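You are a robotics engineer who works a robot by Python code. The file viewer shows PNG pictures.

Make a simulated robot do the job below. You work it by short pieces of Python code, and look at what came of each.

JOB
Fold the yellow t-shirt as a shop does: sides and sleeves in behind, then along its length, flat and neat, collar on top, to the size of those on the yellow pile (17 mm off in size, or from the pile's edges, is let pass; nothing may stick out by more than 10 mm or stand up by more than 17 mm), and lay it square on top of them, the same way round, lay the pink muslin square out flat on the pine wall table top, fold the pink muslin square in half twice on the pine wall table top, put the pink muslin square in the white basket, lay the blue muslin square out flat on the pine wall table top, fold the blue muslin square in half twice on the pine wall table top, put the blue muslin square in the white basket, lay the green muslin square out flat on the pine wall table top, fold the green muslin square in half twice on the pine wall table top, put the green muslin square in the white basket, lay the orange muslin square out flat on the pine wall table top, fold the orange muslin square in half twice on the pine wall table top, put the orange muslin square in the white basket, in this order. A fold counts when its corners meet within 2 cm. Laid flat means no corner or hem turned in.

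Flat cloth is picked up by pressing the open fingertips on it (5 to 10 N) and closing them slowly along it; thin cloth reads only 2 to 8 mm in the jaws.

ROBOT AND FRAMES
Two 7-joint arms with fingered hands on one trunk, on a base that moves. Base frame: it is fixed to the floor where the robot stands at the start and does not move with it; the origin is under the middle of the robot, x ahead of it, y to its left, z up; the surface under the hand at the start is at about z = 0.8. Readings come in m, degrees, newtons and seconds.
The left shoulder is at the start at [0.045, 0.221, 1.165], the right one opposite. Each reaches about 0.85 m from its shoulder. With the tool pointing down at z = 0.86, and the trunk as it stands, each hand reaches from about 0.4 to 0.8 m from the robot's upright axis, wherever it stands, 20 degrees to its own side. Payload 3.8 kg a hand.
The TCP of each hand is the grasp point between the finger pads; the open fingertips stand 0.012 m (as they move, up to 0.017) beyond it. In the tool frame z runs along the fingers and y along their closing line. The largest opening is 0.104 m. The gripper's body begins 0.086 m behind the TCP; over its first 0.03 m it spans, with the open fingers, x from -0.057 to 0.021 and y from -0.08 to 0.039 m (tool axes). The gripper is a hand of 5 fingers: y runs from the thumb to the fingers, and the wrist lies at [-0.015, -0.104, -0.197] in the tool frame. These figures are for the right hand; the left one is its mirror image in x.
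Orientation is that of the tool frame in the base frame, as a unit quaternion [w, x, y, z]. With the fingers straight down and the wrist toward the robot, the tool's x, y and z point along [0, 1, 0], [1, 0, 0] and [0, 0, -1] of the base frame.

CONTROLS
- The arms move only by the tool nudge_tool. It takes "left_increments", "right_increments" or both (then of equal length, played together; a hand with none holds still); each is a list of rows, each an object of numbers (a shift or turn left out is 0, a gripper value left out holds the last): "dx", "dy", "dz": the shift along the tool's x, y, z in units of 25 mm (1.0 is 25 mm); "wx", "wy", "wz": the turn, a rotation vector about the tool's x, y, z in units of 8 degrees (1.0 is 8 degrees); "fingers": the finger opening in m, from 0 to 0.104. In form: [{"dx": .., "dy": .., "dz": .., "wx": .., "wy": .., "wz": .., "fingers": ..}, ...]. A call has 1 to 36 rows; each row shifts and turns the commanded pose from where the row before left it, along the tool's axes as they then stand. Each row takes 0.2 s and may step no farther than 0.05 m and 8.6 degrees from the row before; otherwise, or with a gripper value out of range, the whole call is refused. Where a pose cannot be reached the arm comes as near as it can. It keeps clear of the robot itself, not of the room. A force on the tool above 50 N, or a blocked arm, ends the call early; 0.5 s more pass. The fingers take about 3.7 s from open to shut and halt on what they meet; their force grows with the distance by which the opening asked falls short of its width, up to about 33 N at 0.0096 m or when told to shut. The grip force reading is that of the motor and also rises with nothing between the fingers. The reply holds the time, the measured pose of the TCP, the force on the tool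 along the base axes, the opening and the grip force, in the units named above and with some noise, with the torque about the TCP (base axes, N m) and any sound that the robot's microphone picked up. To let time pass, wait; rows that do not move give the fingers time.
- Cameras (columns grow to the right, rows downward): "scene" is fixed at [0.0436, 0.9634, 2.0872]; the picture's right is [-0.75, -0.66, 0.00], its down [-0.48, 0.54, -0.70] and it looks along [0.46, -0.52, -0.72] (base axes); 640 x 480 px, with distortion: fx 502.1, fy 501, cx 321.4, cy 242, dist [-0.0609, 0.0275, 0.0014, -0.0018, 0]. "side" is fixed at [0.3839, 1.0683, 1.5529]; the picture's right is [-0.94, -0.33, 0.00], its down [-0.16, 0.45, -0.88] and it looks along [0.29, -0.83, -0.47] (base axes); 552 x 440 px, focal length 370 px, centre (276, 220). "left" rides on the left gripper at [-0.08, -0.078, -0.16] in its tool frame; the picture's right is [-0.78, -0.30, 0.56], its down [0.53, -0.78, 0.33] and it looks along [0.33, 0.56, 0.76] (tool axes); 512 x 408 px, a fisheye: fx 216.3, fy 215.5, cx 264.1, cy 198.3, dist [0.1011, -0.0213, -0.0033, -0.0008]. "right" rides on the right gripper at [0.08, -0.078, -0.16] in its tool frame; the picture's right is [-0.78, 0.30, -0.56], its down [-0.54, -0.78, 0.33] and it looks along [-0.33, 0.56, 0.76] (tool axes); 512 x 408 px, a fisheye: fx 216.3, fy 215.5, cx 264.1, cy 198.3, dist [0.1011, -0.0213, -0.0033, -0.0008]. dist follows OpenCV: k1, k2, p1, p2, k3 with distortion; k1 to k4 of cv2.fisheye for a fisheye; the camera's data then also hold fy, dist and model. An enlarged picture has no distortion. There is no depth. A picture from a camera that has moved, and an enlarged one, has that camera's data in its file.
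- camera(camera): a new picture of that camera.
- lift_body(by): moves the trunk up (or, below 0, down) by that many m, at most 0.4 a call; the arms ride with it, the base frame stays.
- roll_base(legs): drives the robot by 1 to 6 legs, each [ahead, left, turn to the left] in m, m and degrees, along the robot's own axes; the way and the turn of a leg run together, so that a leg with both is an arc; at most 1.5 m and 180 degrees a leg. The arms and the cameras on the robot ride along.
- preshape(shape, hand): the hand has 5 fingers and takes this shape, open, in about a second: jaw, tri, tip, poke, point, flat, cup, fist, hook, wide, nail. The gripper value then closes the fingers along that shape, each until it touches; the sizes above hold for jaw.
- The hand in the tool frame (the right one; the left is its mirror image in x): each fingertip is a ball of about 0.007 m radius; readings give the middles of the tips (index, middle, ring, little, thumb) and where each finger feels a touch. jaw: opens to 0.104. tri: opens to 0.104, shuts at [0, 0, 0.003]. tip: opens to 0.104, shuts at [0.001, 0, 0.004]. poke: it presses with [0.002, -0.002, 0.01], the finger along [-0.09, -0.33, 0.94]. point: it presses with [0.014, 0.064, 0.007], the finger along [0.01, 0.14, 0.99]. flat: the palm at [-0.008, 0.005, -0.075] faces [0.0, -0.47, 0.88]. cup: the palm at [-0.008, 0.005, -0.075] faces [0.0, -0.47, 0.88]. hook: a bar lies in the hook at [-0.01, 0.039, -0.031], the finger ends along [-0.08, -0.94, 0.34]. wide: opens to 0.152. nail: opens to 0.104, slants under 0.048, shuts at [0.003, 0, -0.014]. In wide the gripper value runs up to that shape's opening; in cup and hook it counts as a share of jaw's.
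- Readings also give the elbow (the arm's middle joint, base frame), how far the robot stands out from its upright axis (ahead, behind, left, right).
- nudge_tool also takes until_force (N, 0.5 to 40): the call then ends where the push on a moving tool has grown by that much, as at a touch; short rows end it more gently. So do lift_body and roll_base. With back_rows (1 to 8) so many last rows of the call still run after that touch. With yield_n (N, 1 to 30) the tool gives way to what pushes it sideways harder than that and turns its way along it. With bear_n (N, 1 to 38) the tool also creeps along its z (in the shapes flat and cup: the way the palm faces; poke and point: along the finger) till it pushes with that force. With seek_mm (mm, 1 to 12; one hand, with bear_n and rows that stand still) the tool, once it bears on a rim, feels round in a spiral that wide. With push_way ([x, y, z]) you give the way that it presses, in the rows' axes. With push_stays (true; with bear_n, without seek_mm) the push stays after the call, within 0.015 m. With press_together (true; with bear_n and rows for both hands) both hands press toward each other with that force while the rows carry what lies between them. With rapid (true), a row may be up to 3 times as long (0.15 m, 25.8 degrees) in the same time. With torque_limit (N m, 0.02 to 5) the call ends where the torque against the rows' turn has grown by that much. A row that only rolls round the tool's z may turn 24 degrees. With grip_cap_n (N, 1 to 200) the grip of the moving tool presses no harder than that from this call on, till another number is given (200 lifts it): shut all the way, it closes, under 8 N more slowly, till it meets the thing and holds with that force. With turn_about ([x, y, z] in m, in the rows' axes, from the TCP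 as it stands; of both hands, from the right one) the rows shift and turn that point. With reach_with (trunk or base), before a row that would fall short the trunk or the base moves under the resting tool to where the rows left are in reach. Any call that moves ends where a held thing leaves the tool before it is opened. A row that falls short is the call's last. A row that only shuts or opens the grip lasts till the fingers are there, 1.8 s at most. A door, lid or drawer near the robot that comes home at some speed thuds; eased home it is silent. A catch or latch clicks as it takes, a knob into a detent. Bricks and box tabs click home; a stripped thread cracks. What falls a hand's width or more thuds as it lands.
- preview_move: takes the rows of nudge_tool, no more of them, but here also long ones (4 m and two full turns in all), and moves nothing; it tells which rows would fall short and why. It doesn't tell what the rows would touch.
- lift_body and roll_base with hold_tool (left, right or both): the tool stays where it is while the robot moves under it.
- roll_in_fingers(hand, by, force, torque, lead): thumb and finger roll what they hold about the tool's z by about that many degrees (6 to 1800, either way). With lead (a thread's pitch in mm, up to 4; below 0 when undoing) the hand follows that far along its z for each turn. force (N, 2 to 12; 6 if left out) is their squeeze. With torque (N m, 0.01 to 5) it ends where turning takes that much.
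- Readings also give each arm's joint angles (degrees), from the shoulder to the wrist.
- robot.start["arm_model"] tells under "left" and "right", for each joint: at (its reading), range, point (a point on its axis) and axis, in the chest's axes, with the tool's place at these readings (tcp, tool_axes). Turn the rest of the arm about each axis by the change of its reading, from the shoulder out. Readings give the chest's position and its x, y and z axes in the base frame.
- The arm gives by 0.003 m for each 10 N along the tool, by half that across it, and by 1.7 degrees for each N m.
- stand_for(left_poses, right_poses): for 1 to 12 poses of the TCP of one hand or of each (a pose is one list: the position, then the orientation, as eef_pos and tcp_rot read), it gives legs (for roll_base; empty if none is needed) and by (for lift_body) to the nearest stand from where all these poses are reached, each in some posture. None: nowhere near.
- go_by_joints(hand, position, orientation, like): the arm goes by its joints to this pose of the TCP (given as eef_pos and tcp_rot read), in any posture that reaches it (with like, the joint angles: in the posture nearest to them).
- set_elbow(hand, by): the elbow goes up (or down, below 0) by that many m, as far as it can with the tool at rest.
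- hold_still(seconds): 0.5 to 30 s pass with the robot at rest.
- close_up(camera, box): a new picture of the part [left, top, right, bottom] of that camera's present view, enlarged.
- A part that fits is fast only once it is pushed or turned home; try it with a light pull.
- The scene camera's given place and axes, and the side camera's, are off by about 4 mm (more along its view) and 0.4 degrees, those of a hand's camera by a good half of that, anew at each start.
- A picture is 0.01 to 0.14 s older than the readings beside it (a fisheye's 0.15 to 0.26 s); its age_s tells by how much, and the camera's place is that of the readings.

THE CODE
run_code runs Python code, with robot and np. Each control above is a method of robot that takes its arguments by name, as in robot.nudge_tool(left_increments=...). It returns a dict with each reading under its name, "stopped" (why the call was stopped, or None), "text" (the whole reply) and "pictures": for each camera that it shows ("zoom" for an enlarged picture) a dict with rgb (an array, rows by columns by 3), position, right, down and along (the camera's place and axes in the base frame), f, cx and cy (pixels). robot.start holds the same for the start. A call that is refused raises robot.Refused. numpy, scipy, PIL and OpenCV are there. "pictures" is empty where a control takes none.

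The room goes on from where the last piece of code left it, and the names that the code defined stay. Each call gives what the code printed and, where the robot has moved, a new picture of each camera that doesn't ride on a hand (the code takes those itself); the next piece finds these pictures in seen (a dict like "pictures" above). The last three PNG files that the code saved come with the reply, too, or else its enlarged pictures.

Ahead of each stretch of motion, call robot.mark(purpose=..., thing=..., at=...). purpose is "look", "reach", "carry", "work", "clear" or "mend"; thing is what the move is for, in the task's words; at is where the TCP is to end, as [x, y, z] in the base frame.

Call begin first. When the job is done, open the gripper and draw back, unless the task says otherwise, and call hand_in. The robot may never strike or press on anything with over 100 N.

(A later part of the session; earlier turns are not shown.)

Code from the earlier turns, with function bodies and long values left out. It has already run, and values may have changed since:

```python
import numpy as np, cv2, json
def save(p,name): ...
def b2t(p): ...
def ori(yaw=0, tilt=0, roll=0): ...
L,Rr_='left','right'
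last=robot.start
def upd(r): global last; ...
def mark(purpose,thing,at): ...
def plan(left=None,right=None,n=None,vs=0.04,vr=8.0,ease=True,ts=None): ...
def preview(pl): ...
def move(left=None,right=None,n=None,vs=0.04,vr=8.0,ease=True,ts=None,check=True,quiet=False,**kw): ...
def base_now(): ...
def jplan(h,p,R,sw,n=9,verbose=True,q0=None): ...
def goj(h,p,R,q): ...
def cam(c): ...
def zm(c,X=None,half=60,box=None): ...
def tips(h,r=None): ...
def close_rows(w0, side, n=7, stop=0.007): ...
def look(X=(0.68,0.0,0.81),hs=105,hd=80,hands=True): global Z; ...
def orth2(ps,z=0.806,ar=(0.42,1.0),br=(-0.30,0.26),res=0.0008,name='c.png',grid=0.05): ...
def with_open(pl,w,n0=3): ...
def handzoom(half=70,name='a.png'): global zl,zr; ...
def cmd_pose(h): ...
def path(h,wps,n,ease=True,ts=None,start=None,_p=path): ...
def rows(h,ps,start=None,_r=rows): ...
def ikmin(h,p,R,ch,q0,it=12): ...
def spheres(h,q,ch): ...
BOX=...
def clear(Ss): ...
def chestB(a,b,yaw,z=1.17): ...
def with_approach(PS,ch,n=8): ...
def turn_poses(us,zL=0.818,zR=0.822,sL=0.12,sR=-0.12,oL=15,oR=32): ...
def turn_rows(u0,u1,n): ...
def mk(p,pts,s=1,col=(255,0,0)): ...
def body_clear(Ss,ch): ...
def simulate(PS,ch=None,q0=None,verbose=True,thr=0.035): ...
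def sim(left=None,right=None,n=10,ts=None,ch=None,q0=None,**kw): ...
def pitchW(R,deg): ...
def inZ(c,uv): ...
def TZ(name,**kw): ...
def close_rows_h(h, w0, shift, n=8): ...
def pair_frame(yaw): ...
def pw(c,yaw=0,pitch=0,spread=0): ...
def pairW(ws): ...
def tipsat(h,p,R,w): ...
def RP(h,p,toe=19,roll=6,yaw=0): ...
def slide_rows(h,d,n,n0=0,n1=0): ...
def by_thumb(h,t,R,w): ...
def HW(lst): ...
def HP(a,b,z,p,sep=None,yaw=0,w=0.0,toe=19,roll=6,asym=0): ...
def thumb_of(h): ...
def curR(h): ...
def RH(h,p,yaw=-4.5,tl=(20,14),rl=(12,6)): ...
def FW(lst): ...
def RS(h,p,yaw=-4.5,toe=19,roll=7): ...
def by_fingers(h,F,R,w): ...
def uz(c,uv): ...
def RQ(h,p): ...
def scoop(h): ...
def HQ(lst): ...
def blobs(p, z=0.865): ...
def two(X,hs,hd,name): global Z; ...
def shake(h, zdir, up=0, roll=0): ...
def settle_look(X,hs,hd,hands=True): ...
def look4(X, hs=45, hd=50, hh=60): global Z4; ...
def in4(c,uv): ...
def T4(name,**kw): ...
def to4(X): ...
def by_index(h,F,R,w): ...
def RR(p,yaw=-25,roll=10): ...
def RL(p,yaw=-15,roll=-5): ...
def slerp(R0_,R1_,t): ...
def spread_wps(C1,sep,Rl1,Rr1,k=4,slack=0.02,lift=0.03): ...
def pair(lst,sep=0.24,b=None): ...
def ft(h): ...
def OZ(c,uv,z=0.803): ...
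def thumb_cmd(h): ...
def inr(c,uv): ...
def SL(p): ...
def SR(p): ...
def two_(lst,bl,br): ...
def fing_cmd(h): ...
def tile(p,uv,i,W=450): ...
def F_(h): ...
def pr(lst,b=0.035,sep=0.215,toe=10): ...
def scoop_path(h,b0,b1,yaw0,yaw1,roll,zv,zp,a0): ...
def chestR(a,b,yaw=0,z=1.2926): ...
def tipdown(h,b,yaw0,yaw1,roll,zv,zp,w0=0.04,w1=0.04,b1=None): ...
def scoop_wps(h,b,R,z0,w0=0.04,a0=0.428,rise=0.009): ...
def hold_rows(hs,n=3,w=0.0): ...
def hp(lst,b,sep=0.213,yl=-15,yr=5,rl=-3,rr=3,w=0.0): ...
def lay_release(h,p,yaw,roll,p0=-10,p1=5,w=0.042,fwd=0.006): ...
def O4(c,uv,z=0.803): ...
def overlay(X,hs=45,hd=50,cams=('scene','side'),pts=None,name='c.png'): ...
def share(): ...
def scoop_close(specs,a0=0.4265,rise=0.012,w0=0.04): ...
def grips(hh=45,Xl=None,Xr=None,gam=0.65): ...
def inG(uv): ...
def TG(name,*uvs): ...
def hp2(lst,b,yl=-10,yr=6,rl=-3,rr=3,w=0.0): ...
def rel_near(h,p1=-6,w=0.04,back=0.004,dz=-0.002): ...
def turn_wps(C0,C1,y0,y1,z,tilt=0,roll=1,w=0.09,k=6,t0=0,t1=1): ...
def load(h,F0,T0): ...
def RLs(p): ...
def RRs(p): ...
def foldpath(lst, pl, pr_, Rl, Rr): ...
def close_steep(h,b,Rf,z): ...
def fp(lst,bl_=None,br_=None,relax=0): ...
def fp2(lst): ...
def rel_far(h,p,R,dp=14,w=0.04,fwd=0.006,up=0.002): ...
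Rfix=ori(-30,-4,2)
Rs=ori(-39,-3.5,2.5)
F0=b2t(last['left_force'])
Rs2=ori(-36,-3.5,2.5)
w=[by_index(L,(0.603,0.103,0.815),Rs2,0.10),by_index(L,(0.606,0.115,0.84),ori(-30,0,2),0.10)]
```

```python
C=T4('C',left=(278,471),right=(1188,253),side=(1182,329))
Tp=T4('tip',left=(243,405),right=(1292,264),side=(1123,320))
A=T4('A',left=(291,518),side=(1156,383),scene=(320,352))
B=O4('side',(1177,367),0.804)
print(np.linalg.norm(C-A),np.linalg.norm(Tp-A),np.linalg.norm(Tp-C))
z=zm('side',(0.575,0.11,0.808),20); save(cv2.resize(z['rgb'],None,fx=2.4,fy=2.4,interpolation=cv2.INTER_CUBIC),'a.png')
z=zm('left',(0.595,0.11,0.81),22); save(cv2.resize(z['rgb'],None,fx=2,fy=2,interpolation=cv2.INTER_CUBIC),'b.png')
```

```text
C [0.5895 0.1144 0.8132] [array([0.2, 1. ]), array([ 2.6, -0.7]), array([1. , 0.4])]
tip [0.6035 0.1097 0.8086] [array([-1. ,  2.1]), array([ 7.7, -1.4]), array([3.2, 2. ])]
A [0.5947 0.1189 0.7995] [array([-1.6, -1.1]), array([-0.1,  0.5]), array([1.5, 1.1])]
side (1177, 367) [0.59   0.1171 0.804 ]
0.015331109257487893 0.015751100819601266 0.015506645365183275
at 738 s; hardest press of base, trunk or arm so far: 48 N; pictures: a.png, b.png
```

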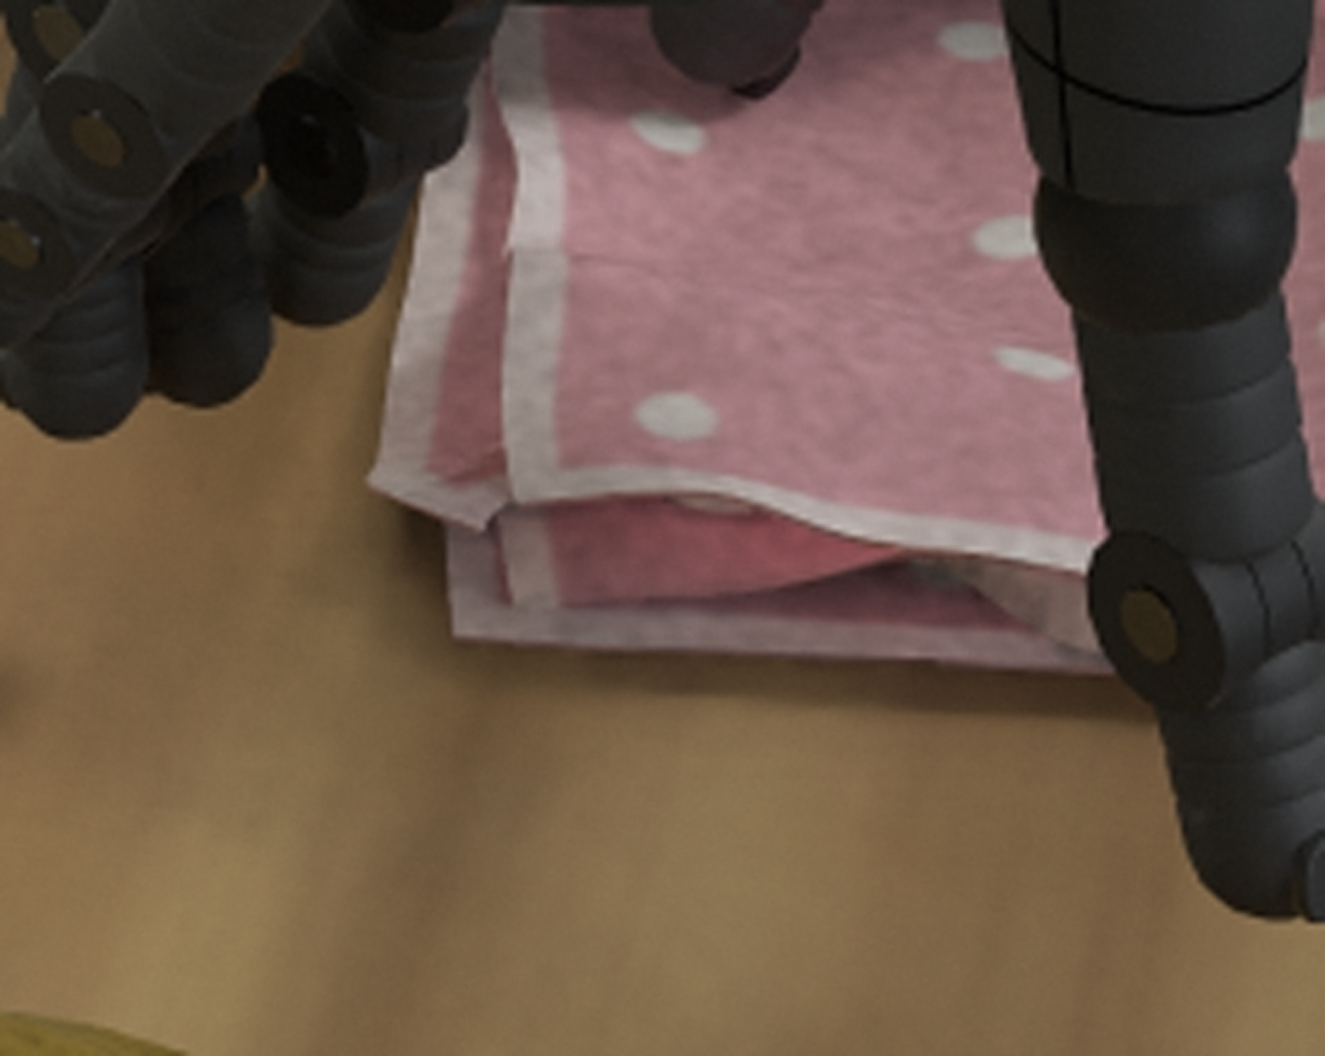

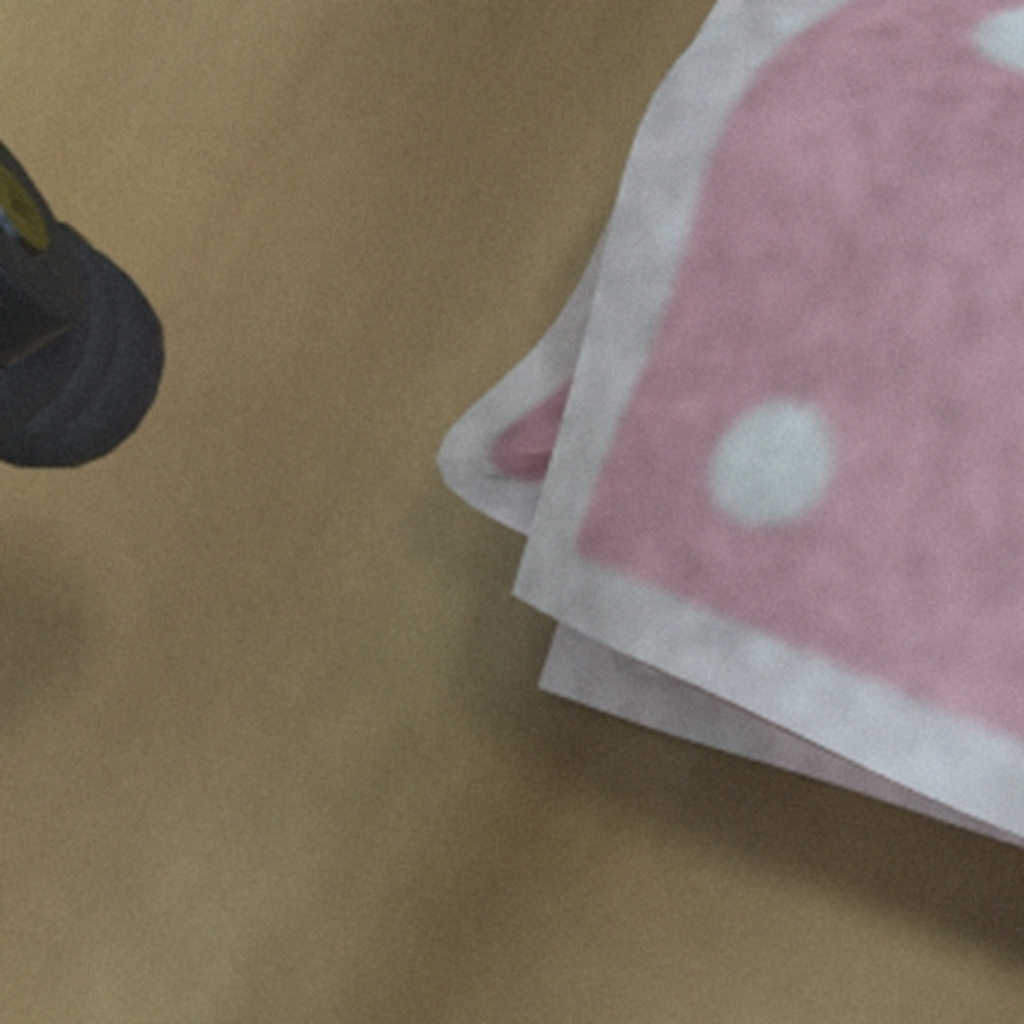

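```python
def pk_wps(b,z,y0=4,y1=-6,a0=0.511,roll=-2,h=L):
    out=[]
    for a,p,w,t in((0.485,30,0.085,0.4),(0.462,42,0.066,0.8),(0.447,52,0.047,1),(0.433,58,0.03,1)):
        out.append(by_fingers(h,(a,b,z),ori(y0+(y1-y0)*t,p,roll),w))
    return out
wl=[by_fingers(L,(0.57,0.11,0.872),ori(-18,8,0),0.10),by_fingers(L,(0.52,0.055,0.862),ori(0,16,-2),0.10),by_fingers(L,(0.511,0.043,0.835),ori(4,18,-2),0.10)]
wr=[((0.606,0.030,0.85),ori(27,14,9),0.045),((0.57,-0.09,0.90),ori(25,25,3),0.055),((0.52,-0.14,0.90),ori(28,30,0),0.062)]
e=sim(left=wl,right=wr,n=12)
e2=sim(left=[by_fingers(L,(0.511,0.043,0.8065),ori(4,18,-2),0.10)]+pk_wps(0.043,0.8055),n=14,q0=e[3])
print(preview(plan(left=wl,right=wr,n=12))[:300])
```

```text
err {'left': 0, 'right': 0.0001} arm-arm (0.041, 'cam', 'cam', 0) {('right', 'fridge'): (0.005, 'wrist', 11)}
   left [ 46.  -4. -87.  64. -11. -70.  95.] sw56 E [0.18 0.34 1.07]
   right [ 15.  52. -26.  84. 106. -20. -58.] sw68 E [ 0.04 -0.28  1.1 ]
err {'left': 0} arm-arm (0.065, 'cam', 'cam', 0) {('left', 'body'): (-0.01, 'elbow', 13), ('right', 'fridge'): (0.005, 'wrist', 0)}
   left [  35.  -12. -111.   37.  -57.  -78.  137.] sw67 E [0.12 0.3  1.04]
every row is in reach
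at 738 s; hardest press of base, trunk or arm so far: 48 N; pictures: scene, side
```

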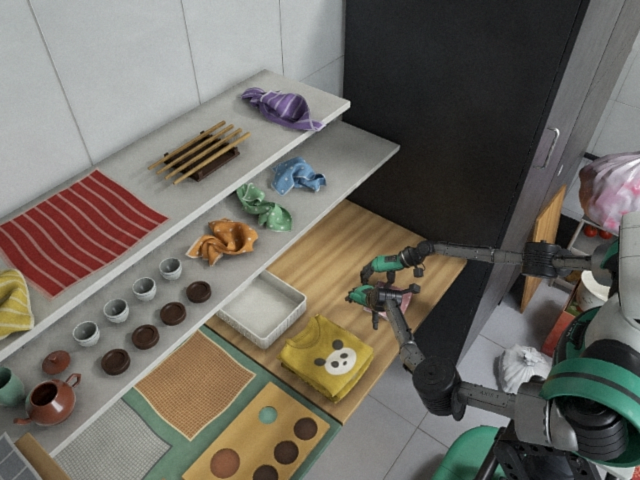

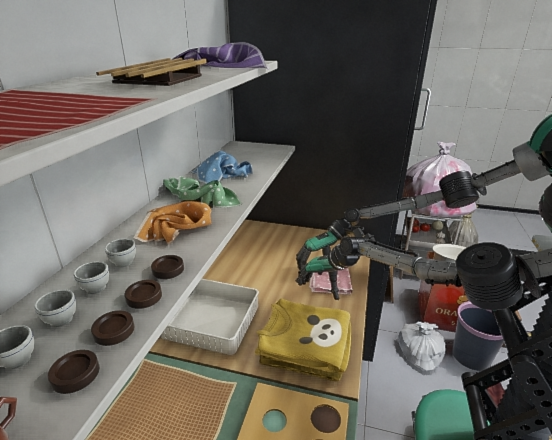

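```python
wr=[((0.603,0.036,0.846),ori(26,13,9),0.052),by_fingers(Rr_,(0.57,0.045,0.872),ori(18,15,5),0.08),by_fingers(Rr_,(0.518,0.043,0.858),ori(11,18,3),0.10),by_fingers(Rr_,(0.512,0.043,0.838),ori(10,18,3),0.10)]
wl=[((0.53,0.22,0.92),ori(-30,12,0),0.09),((0.44,0.31,0.96),ori(-35,30,0),0.07)]
e=sim(left=wl,right=wr,n=13)
e2=sim(right=[by_fingers(Rr_,(0.511,0.043,0.8095),ori(10,18,3),0.10)]+pk_wps(0.043,0.8095,10,4,roll=3,h=Rr_),n=14,q0=e[3])
e3=sim(right=[((0.43,0.045,0.87),ori(4,48,3),0),((0.47,0.03,0.95),ori(4,46,1),0),((0.53,0.0,1.0),ori(4,46,0),0)],n=10,q0=e2[3])
for bb,ba in((0.40,0.145),(0.44,0.18),(0.48,0.20)):
    ch=chestR(ba,bb,0,1.279); print('base',ba,bb)
    e4=sim(right=[((0.79,0.31,1.0),ori(4,48,0),0),((0.86,0.315,0.96),ori(4,46,0),0),((0.89,0.32,0.92),ori(4,44,0),0),((0.85,0.32,0.88),ori(4,32,0),0),((0.815,0.32,0.825),ori(4,18,0),0),((0.81,0.32,0.825),ori(4,-6,0),0.04)],n=24,q0=e3[3],ch=ch)
print(BOX)
```

```text
err {'left': 0.0001, 'right': 0.0001} arm-arm (0.055, 'cam', 'cam', 0) {}
   left [ 36.  67. -63. 116.  11. -15.  53.] sw84 E [0.06 0.65 1.17]
   right [ 10.  32. -37.  99.  -2. -38.  45.] sw43 E [ 0.03 -0.2   1.03]
err {'right': 0.0001} arm-arm (0.228, 'cam', 'cam', 0) {('right', 'body'): (-0.076, 'elbow', 9)}
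   right [-12. -22.  15.  76. -42.  39.  22.] sw-40 E [-0.06  0.05  1.01]
err {'right': 0.0002} arm-arm (0.188, 'cam', 'cam', 5) {('right', 'body'): (-0.076, 'elbow', 0)}
   right [  5.  22. -19. 109. -22. -30.  44.] sw26 E [ 0.02 -0.16  1.01]
base 0.145 0.4
err {'right': 0.0019} arm-arm (0.143, 'palm', 'cam', 5) {('right', 'shelf'): (0.009, 'palm', 5), ('right', 'basket'): (-0.013, 'knuck', 23), ('right', 'pile'): (0.019, 'flange', 17)}
   right [ 63.  -8. -27.  11.  13. -41.  15.] sw15 E [0.43 0.24 1.16]
base 0.18 0.44
err {'right': 0.0001} arm-arm (0.175, 'knuck', 'cam', 21) {('right', 'shelf'): (0.01, 'palm', 3), ('right', 'basket'): (-0.014, 'knuck', 23), ('right', 'pile'): (0.019, 'flange', 16)}
   right [ 45.   8. -35.  50.  18. -56.  20.] sw32 E [0.42 0.2  1.08]
base 0.2 0.48
err {'right': 0} arm-arm (0.212, 'knuck', 'cam', 23) {('right', 'shelf'): (0.009, 'palm', 1), ('right', 'basket'): (-0.014, 'knuck', 23), ('right', 'pile'): (0.02, 'flange', 16)}
   right [ 41.  17. -39.  61.  24. -58.  22.] sw40 E [0.42 0.19 1.07]
{'fridge': ([0.339, -1.0, 0], [1.0, -0.295, 1.7]), 'shelf': ([0.745, -0.28, 1.112], [1.01, 1.5, 1.141]), 'shelf2': ([0.715, 0.05, 1.435], [1.01, 1.5, 1.465]), 'table': ([0.426, -0.28, 0.76], [1.01, 1.5, 0.8]), 'basket': ([0.733, 0.218, 0.8], [0.945, 0.424, 0.861]), 'pile': ([0.457, 0.253, 0.8], [0.695, 0.44, 0.875]), 'wall': ([1.003, -1, 0], [1.2, 2, 3])}
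at 738 s; hardest press of base, trunk or arm so far: 48 N; pictures: none, as the robot has not moved
```

```python
def pk_wps(b0,b1,z,y0,y1,roll=3,h=Rr_):
    out=[]
    for a,p,w,t in((0.485,30,0.085,0.45),(0.462,42,0.066,0.85),(0.447,52,0.047,1),(0.433,58,0.03,1)):
        out.append(by_fingers(h,(a,b0+(b1-b0)*t,z),ori(y0+(y1-y0)*t,p,roll),w))
    return out
for y0,y1,b1 in((12,8,-0.01),(16,12,-0.02),(20,15,-0.02),(14,6,-0.05)):
    wr[-1]=by_fingers(Rr_,(0.512,0.043,0.838),ori(y0,18,3),0.10)
    e=sim(left=wl,right=wr,n=13,verbose=False)
    print(y0,y1,b1); e2=sim(right=[by_fingers(Rr_,(0.511,0.043,0.8095),ori(y0,18,3),0.10)]+pk_wps(0.043,b1,0.8095,y0,y1),n=14,q0=e[3])
```

```text
12 8 -0.01
err {'right': 0} arm-arm (0.233, 'cam', 'cam', 0) {('right', 'body'): (-0.031, 'elbow', 13)}
   right [-12. -10.  13.  77. -39.  38.  30.] sw-15 E [-0.07 -0.01  0.99]
16 12 -0.02
err {'right': 0} arm-arm (0.245, 'cam', 'cam', 0) {('right', 'body'): (0.021, 'elbow', 13)}
   right [-13.   1.   4.  76. -26.  36.  28.] sw4 E [-0.07 -0.06  0.99]
20 15 -0.02
err {'right': 0} arm-arm (0.257, 'cam', 'cam', 0) {}
   right [-12.   8.  -3.  76. -16.  36.  24.] sw16 E [-0.07 -0.09  0.99]
14 6 -0.05
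err {'right': 0} arm-arm (0.239, 'cam', 'cam', 0) {('right', 'body'): (-0.008, 'elbow', 13)}
   right [-12.  -6.  13.  77. -34.  37.  30.] sw-5 E [-0.07 -0.03  0.99]
at 738 s; hardest press of base, trunk or arm so far: 48 N; pictures: none, as the robot has not moved
```

```python
wr=[((0.605,0.036,0.848),ori(26,13,9),0.052),by_fingers(Rr_,(0.575,0.045,0.876),ori(20,15,5),0.078),by_fingers(Rr_,(0.522,0.043,0.862),ori(16,18,3),0.10),by_fingers(Rr_,(0.512,0.043,0.84),ori(15,18,3),0.10)]
wl=[((0.53,0.21,0.915),ori(-30,10,0),0.085),((0.46,0.29,0.95),ori(-32,25,0),0.062)]
e=sim(left=wl,right=wr,n=13)
mark('reach','pink muslin square',wr[-1][0])
r=move(left=wl,right=wr,n=13)
upd(robot.hold_still(seconds=1.0))
look4((0.55,0.07,0.805),hs=35,hd=35,hh=70)
```

```text
err {'left': 0, 'right': 0} arm-arm (0.052, 'cam', 'cam', 0) {}
   left [ 46.  60. -70. 112.  18. -24.  50.] sw81 E [0.1  0.63 1.16]
   right [ 11.  36. -38.  99.   6. -34.  39.] sw48 E [ 0.04 -0.21  1.04]
t 741.4 base [-0.049  0.167] 0.05 chest z 1.278
  left [0.461  0.2897 0.9506] ytr [-32.4  24.4  -0.1] w 0.0616 g 0.0 F [-0.3  0.1  0.5] E [0.1  0.63 1.16] sw81 [ 46  60 -70 112  20 -24  48]
  right [0.458  0.0299 0.8252] ytr [15.  17.7  3.3] w 0.0973 g 0.1 F [0.3 0.2 0. ] E [ 0.04 -0.21  1.04] sw49 [ 12  36 -39  99   6 -34  40]
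at 742 s; hardest press of base, trunk or arm so far: 48 N; pictures: scene, side, a.png, b.png
```

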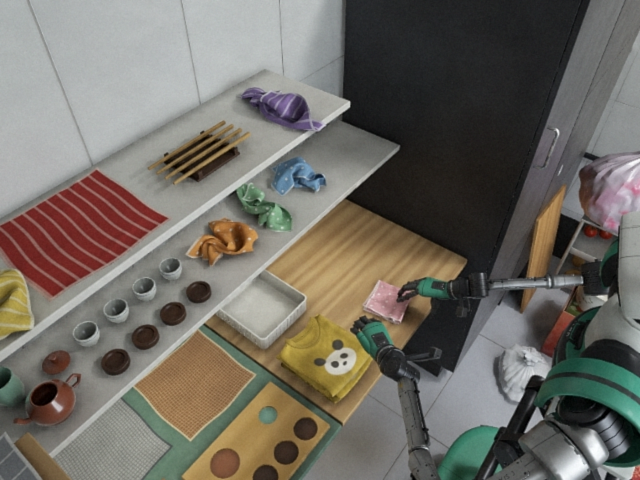

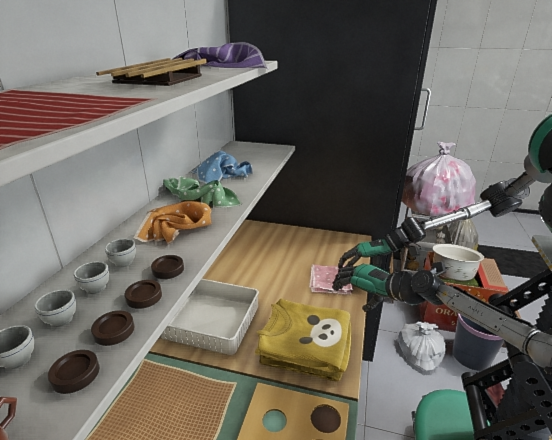

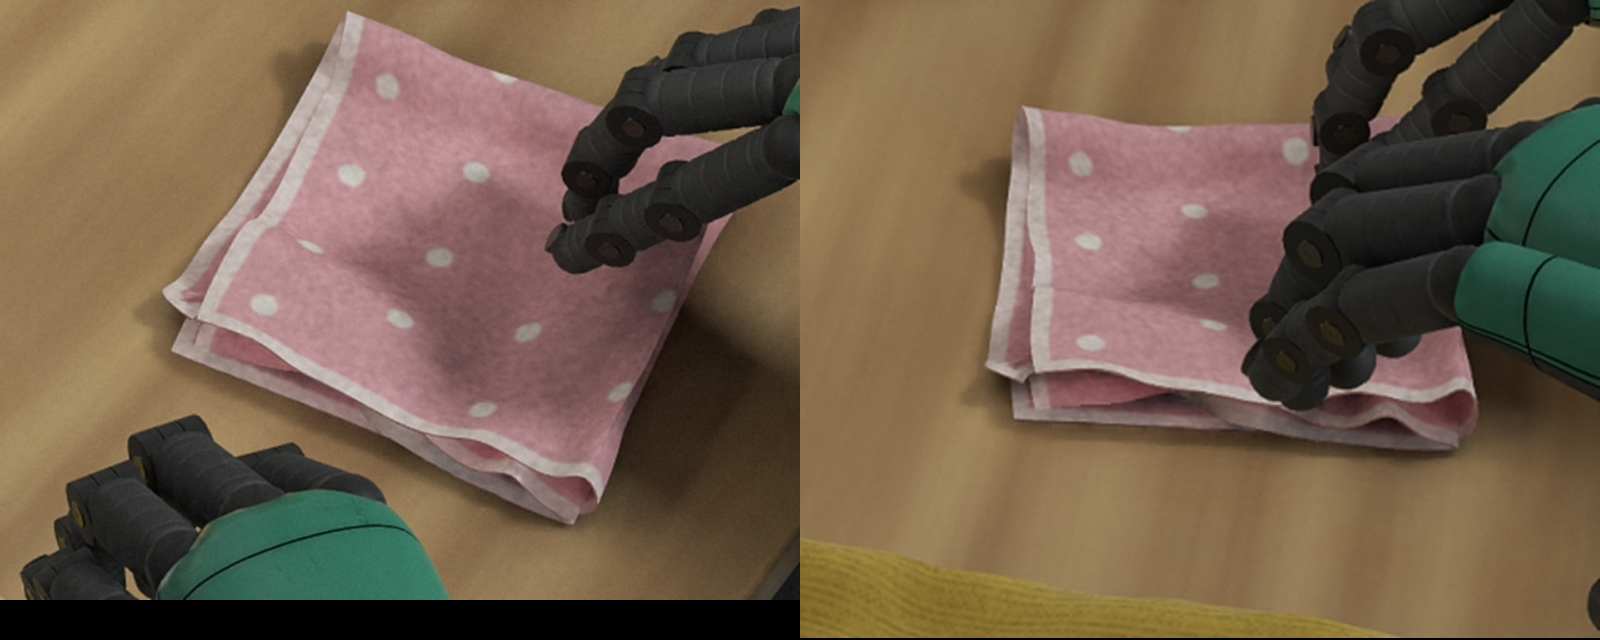

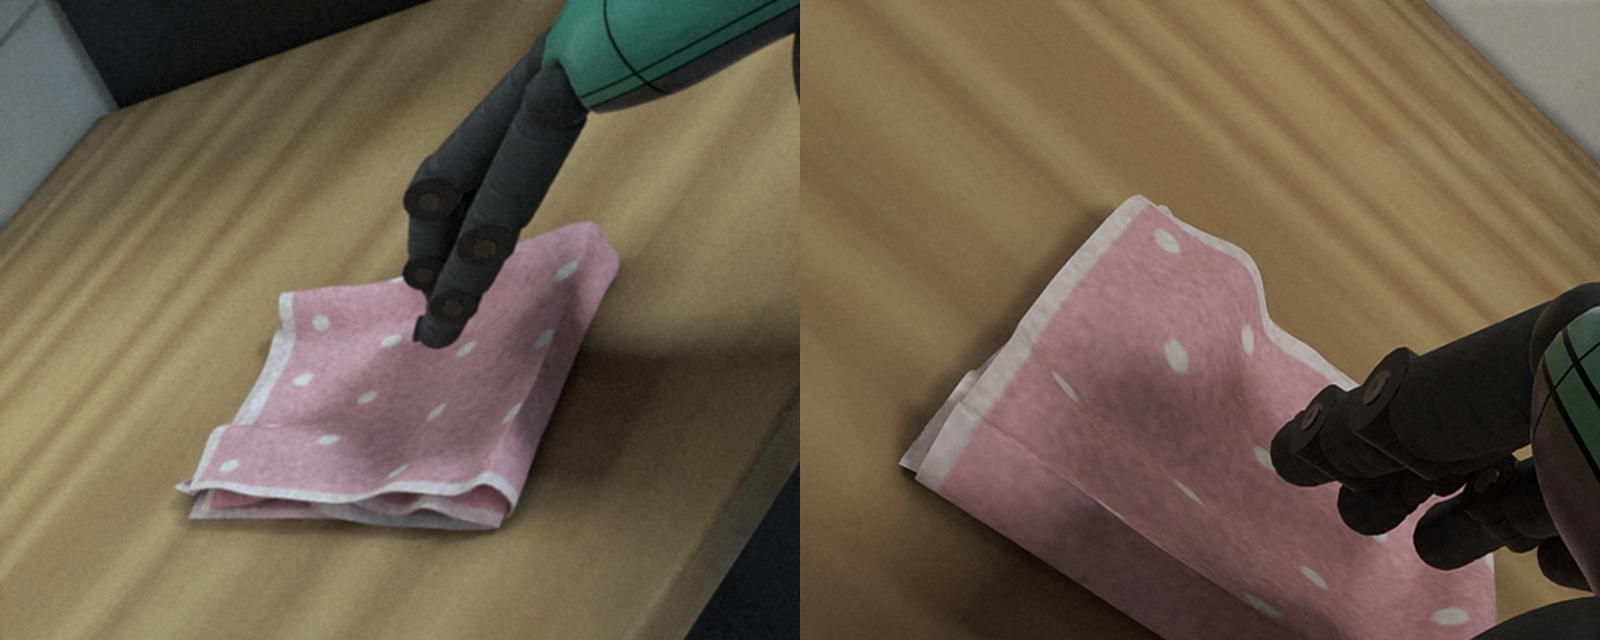

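```python
C=T4('C',scene=(196,318),side=(1033,372),right=(1141,195))
A=T4('A',scene=(171,350),side=(1013,419),left=(189,518))
Tp=T4('tip',scene=(163,293),side=(987,366),left=(175,487))
print(np.linalg.norm(C-A))
T4('far right',scene=(349,11),side=(1023,106),left=(279,293))
T4('fold left',scene=(598,503),side=(1476,418),left=(518,505))
O4('left',(618,262),0.812);O4('left',(575,375),0.808);O4('scene',(668,330),0.81)
print(F_(Rr_))
```

```text
C [0.5895 0.1182 0.8165] [array([-2. ,  2.7]), array([2. , 0.3]), array([3., 0.])]
A [0.5956 0.116  0.7963] [array([ 3.3, -0.6]), array([-0.7,  1.9]), array([-1. , -0.1])]
tip [0.605  0.1071 0.8057] [array([ 3.5, -0.7]), array([-0.7,  2.6]), array([-1.1, -0.5])]
0.02120739180184018
far right [ 0.6145 -0.0004  0.8196] [array([ 2.4, -0.4]), array([-0.3,  1.1]), array([-0.8,  0.1])]
fold left [0.4713 0.093  0.8042] [array([4.9, 0.3]), array([-0.3,  3.4]), array([-3.3, -1.5])]
left (618, 262) [ 0.4856 -0.0109  0.812 ]
left (575, 375) [0.4768 0.0398 0.808 ]
scene (668, 330) [0.4857 0.0361 0.81  ]
[ 0.4  0.3 -0.1]
at 742 s; hardest press of base, trunk or arm so far: 48 N; pictures: none, as the robot has not moved
```

```python
C=T4('C',scene=(196,318),side=(1033,372),left=(192,490))
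A=T4('A',scene=(171,350),side=(1013,419),left=(189,518))
Bf=T4('B fold',scene=(192,344),side=(1033,409),left=(207,508))
D=T4('D',scene=(187,316),side=(1022,382))
print(np.linalg.norm(C-A),np.linalg.norm(D-A),np.linalg.norm(D-C))
C2=T4('C',scene=(196,318),side=(1033,372));A2=T4('A',scene=(171,350),side=(1013,419));print(np.linalg.norm(C2-A2))
```

```text
C [0.5918 0.1099 0.8084] [array([ 4.6, -1.7]), array([-0.9,  2.7]), array([-1.5,  0.1])]
A [0.5956 0.116  0.7963] [array([ 3.3, -0.6]), array([-0.7,  1.9]), array([-1. , -0.1])]
B fold [0.5917 0.1092 0.7954] [array([ 6.5, -1.1]), array([-2.1,  1.9]), array([-1.7,  0.6])]
D [0.5943 0.1129 0.8086] [array([1. , 1.6]), array([-0.8, -0.9])]
0.014103105830797776 0.01272276331096273 0.003934999459959451
C [0.5906 0.1151 0.814 ] [array([ 0.1, -0.1]), array([0.4, 0.2])]
A [0.5948 0.1196 0.8003] [array([0.2, 0.3]), array([ 0.2, -0. ])]
0.014993938193055672
at 742 s; hardest press of base, trunk or arm so far: 48 N; pictures: none, as the robot has not moved
```

```python
w=[by_fingers(Rr_,(0.510,0.044,0.822),ori(15,18,3),0.10),by_fingers(Rr_,(0.5095,0.044,0.8095),ori(15,18,3),0.10)]
mark('reach','pink muslin square',w[-1][0]); F0=F_(Rr_)
r=move(right=w,n=5); print(F_(Rr_)-F0)
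look4((0.53,0.05,0.805),hs=35,hd=35,hh=80)
```

```text
t 743.7 base [-0.049  0.167] 0.05 chest z 1.278
  left [0.4609 0.2898 0.9507] ytr [-32.3  24.3  -0.1] w 0.0626 g 0.1 F [-0.3  0.2  0.5] E [0.1  0.63 1.16] sw81 [ 46  60 -70 112  20 -24  48]
  right [0.4558 0.0303 0.7964] ytr [15.  18.1  2.8] w 0.0998 g 0.1 F [ 0.1 -0.1  1.6] E [ 0.04 -0.2   1.03] sw47 [ 10  34 -39  94   2 -30  40]
[-0.3 -0.4  1.7]
at 744 s; hardest press of base, trunk or arm so far: 48 N; pictures: scene, side, a.png, b.png
```

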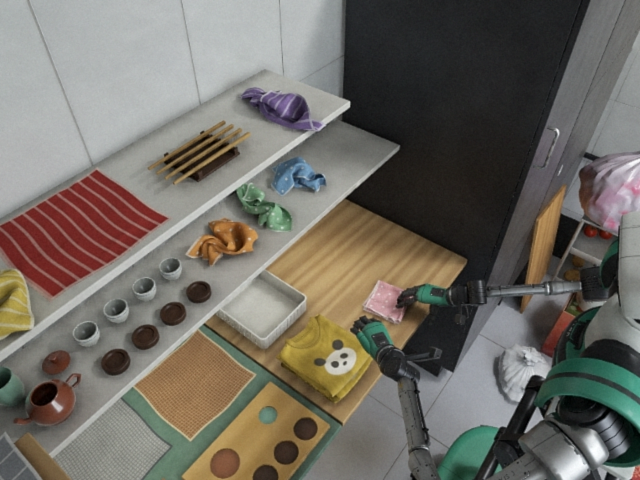

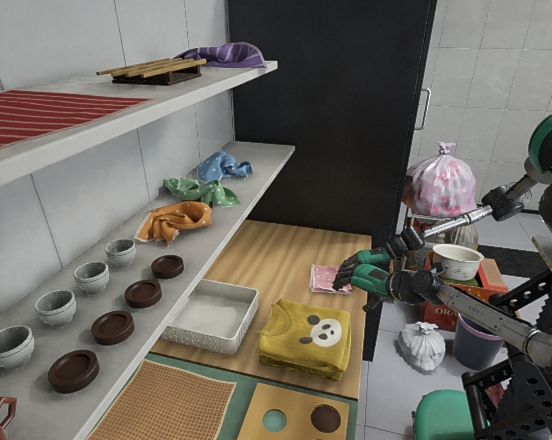

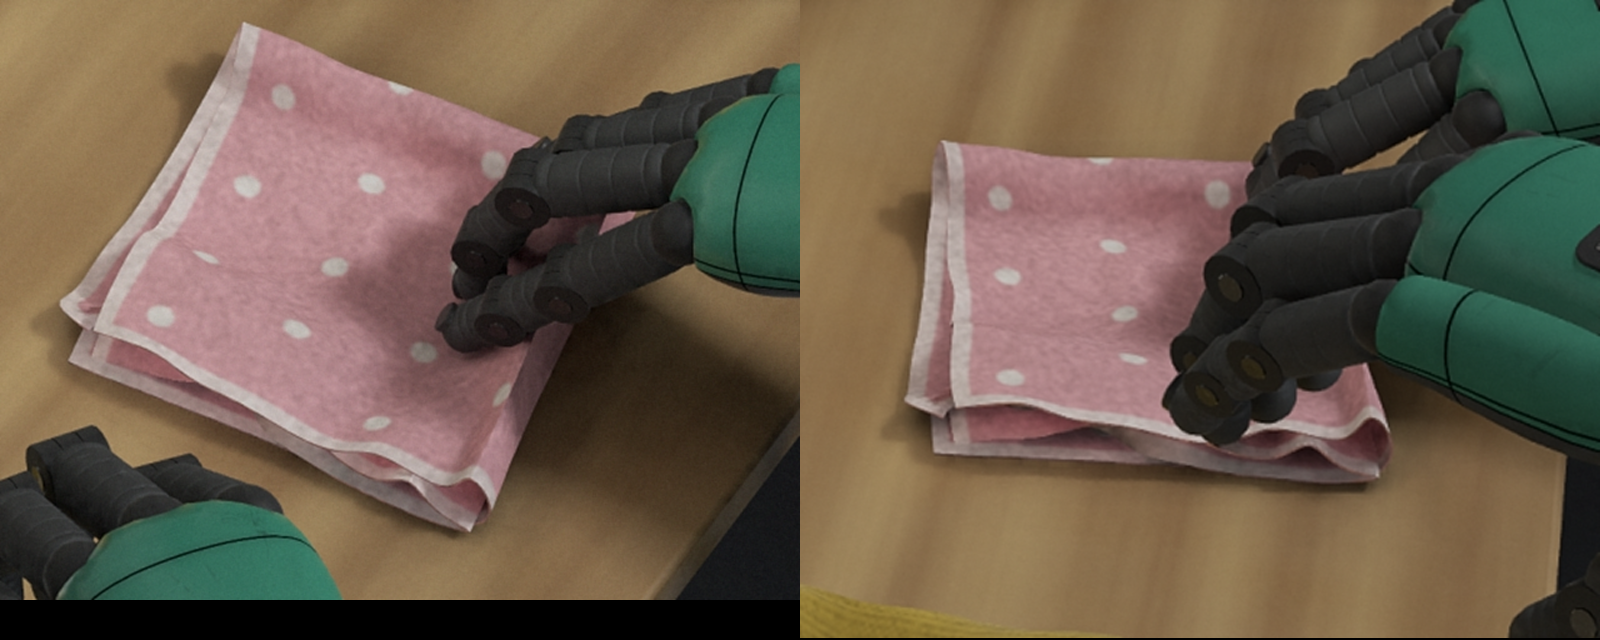

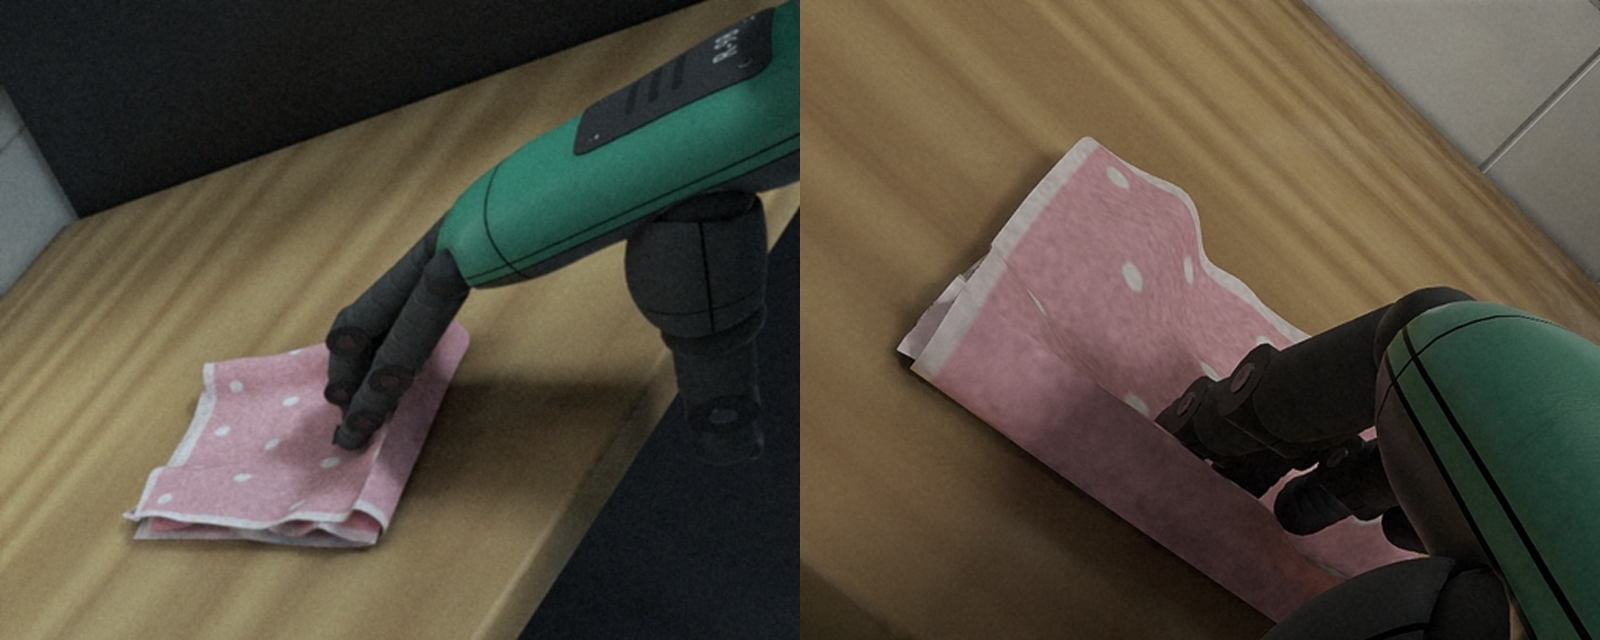

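```python
w=[by_fingers(Rr_,(0.506,0.042,0.8087),ori(15,19,3),0.098)]+pk_wps(0.044,-0.015,0.8085,15,12)
e=sim(right=w,n=16,ts=[0.1,0.35,0.6,0.8,1])
mark('work','pink muslin square',w[-1][0])
r=move(right=w,n=16,ts=[0.1,0.35,0.6,0.8,1],ease=False); print(F_(Rr_)-F0)
look4((0.45,0.0,0.805),hs=35,hd=35,hh=60)
```

```text
err {'right': 0.0001} arm-arm (0.217, 'cam', 'cam', 0) {('right', 'body'): (0.016, 'elbow', 15)}
   right [-13.  -0.   4.  77. -27.  37.  28.] sw2 E [-0.07 -0.06  0.99]
t 747.4 base [-0.049  0.167] 0.05 chest z 1.279
  left [0.4607 0.2901 0.9507] ytr [-32.3  24.3  -0.1] w 0.0626 g 0.1 F [-0.3  0.2  0.5] E [0.1  0.63 1.16] sw81 [ 46  60 -70 112  20 -24  48]
  right [ 0.418  -0.017   0.7923] ytr [11.8 58.3  3. ] w 0.0353 g 6.5 F [1.2 0.  3.2] E [-0.07 -0.05  0.99] sw0 [-12  -1   5  76 -28  37  28]
[ 0.8 -0.2  3.3]
at 748 s; hardest press of base, trunk or arm so far: 48 N; pictures: scene, side, a.png, b.png
```

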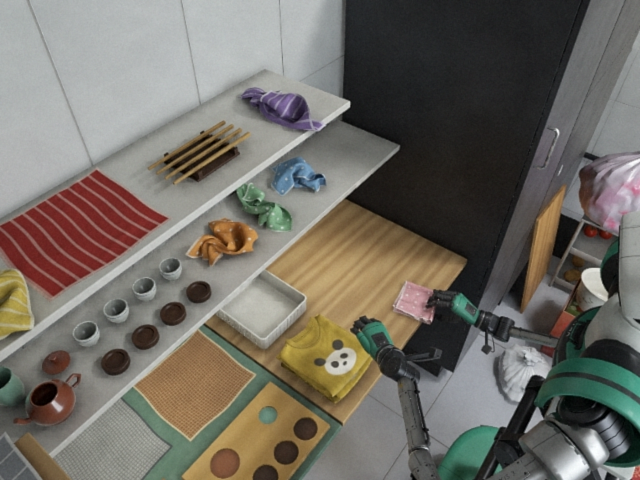

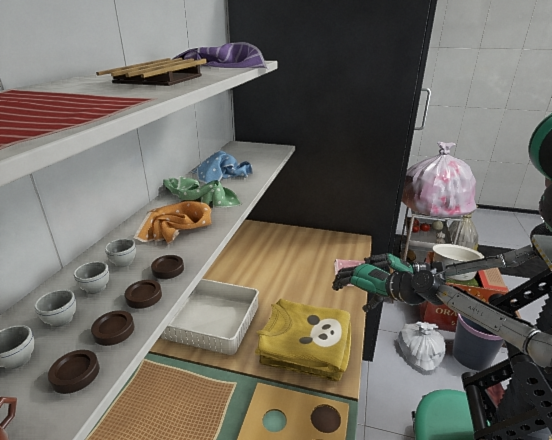

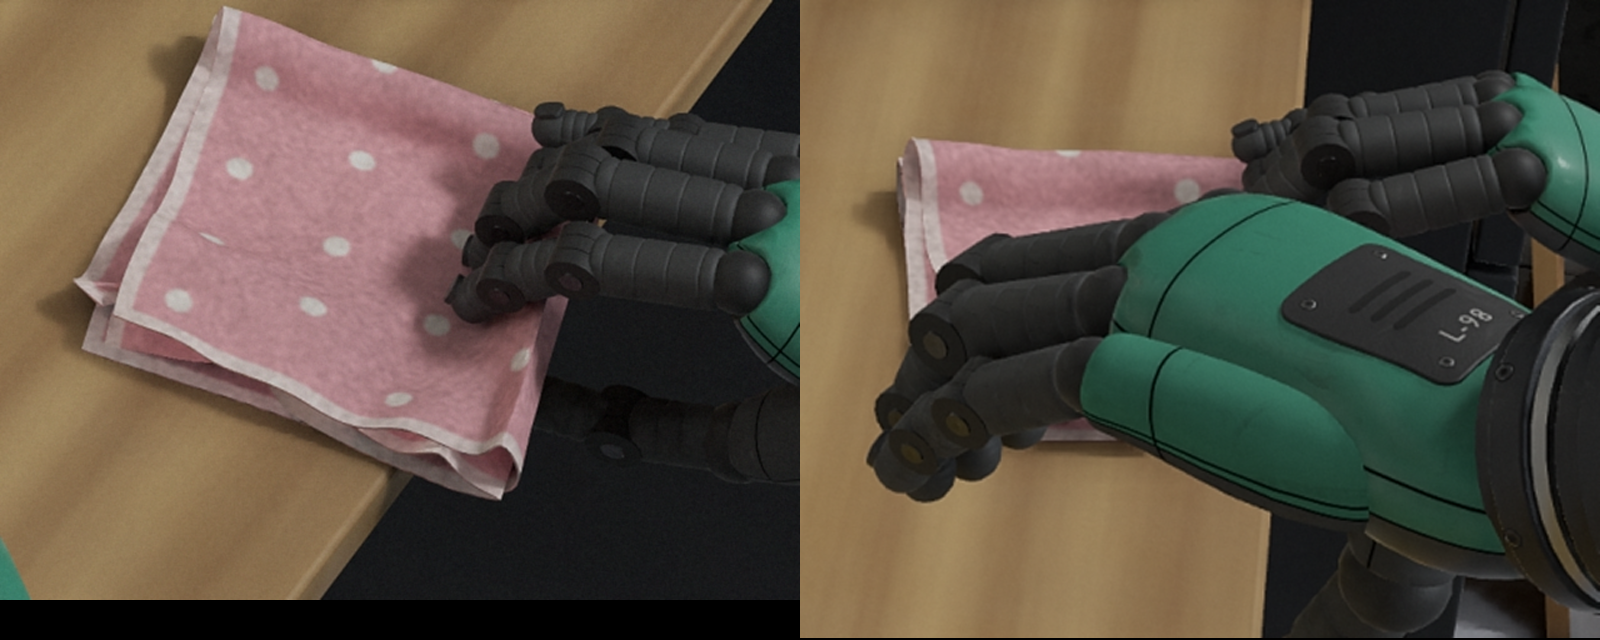

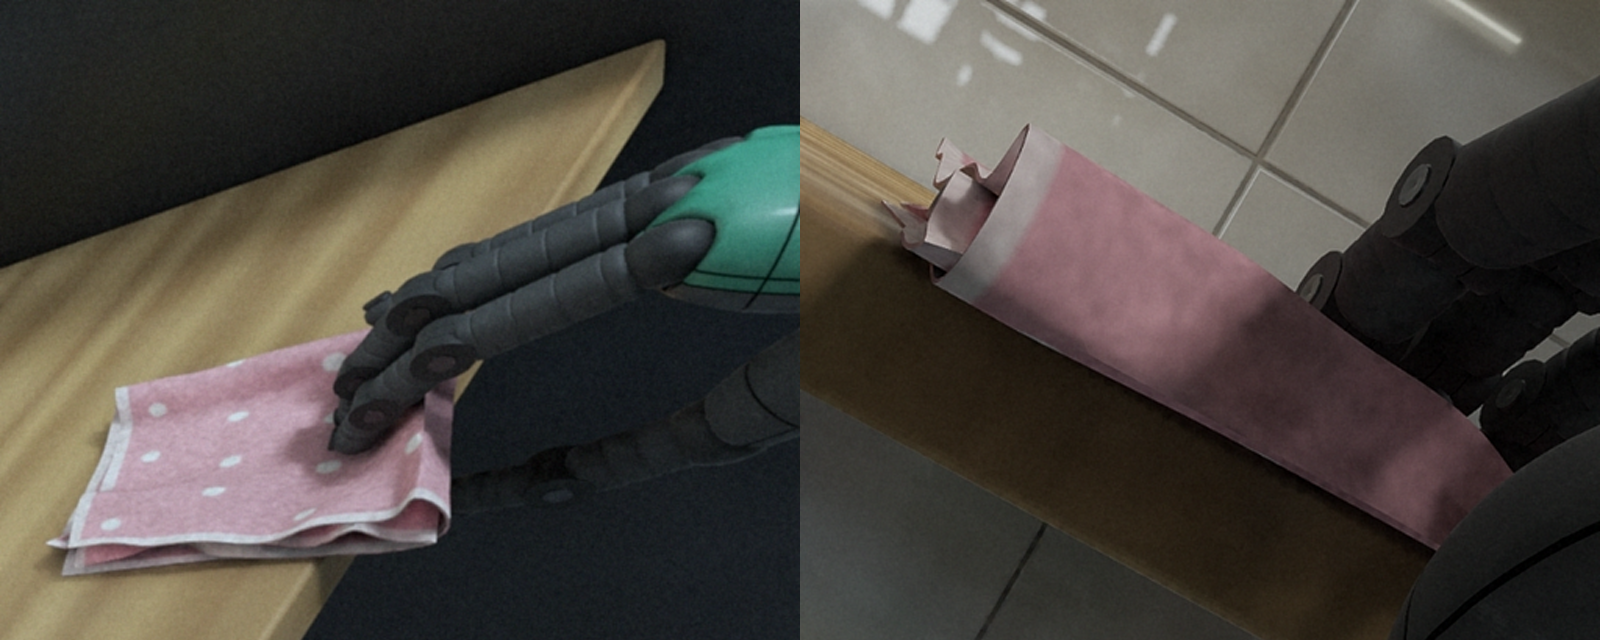

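```python
Rp=lambda p: ori(12,p,3)
w=close_steep(Rr_,-0.015,Rp,0.8085); w=w+[w[-1]]
mark('reach','pink muslin square',w[-1][0])
r=move(right=w,n=12,ease=False,ts=[2/12,4/12,6/12,8/12,10/12,1]); print(F_(Rr_)-F0)
look4((0.45,0.0,0.805),hs=35,hd=35,hh=60)
```

```text
t 750.4 base [-0.049  0.167] 0.05 chest z 1.279
  left [0.4609 0.2899 0.9506] ytr [-32.3  24.3  -0.1] w 0.0626 g 0.1 F [-0.3  0.1  0.6] E [0.1  0.63 1.16] sw81 [ 46  60 -70 112  20 -24  48]
  right [ 0.4179 -0.0165  0.8193] ytr [12.1 49.8  2.8] w 0.0 g 13.9 F [0.3 0.1 0. ] E [-0.09 -0.09  0.99] sw11 [-18   6  -1  92 -31  18  37]
[-0.1 -0.2  0.1]
at 751 s; hardest press of base, trunk or arm so far: 48 N; pictures: scene, side, a.png, b.png
```

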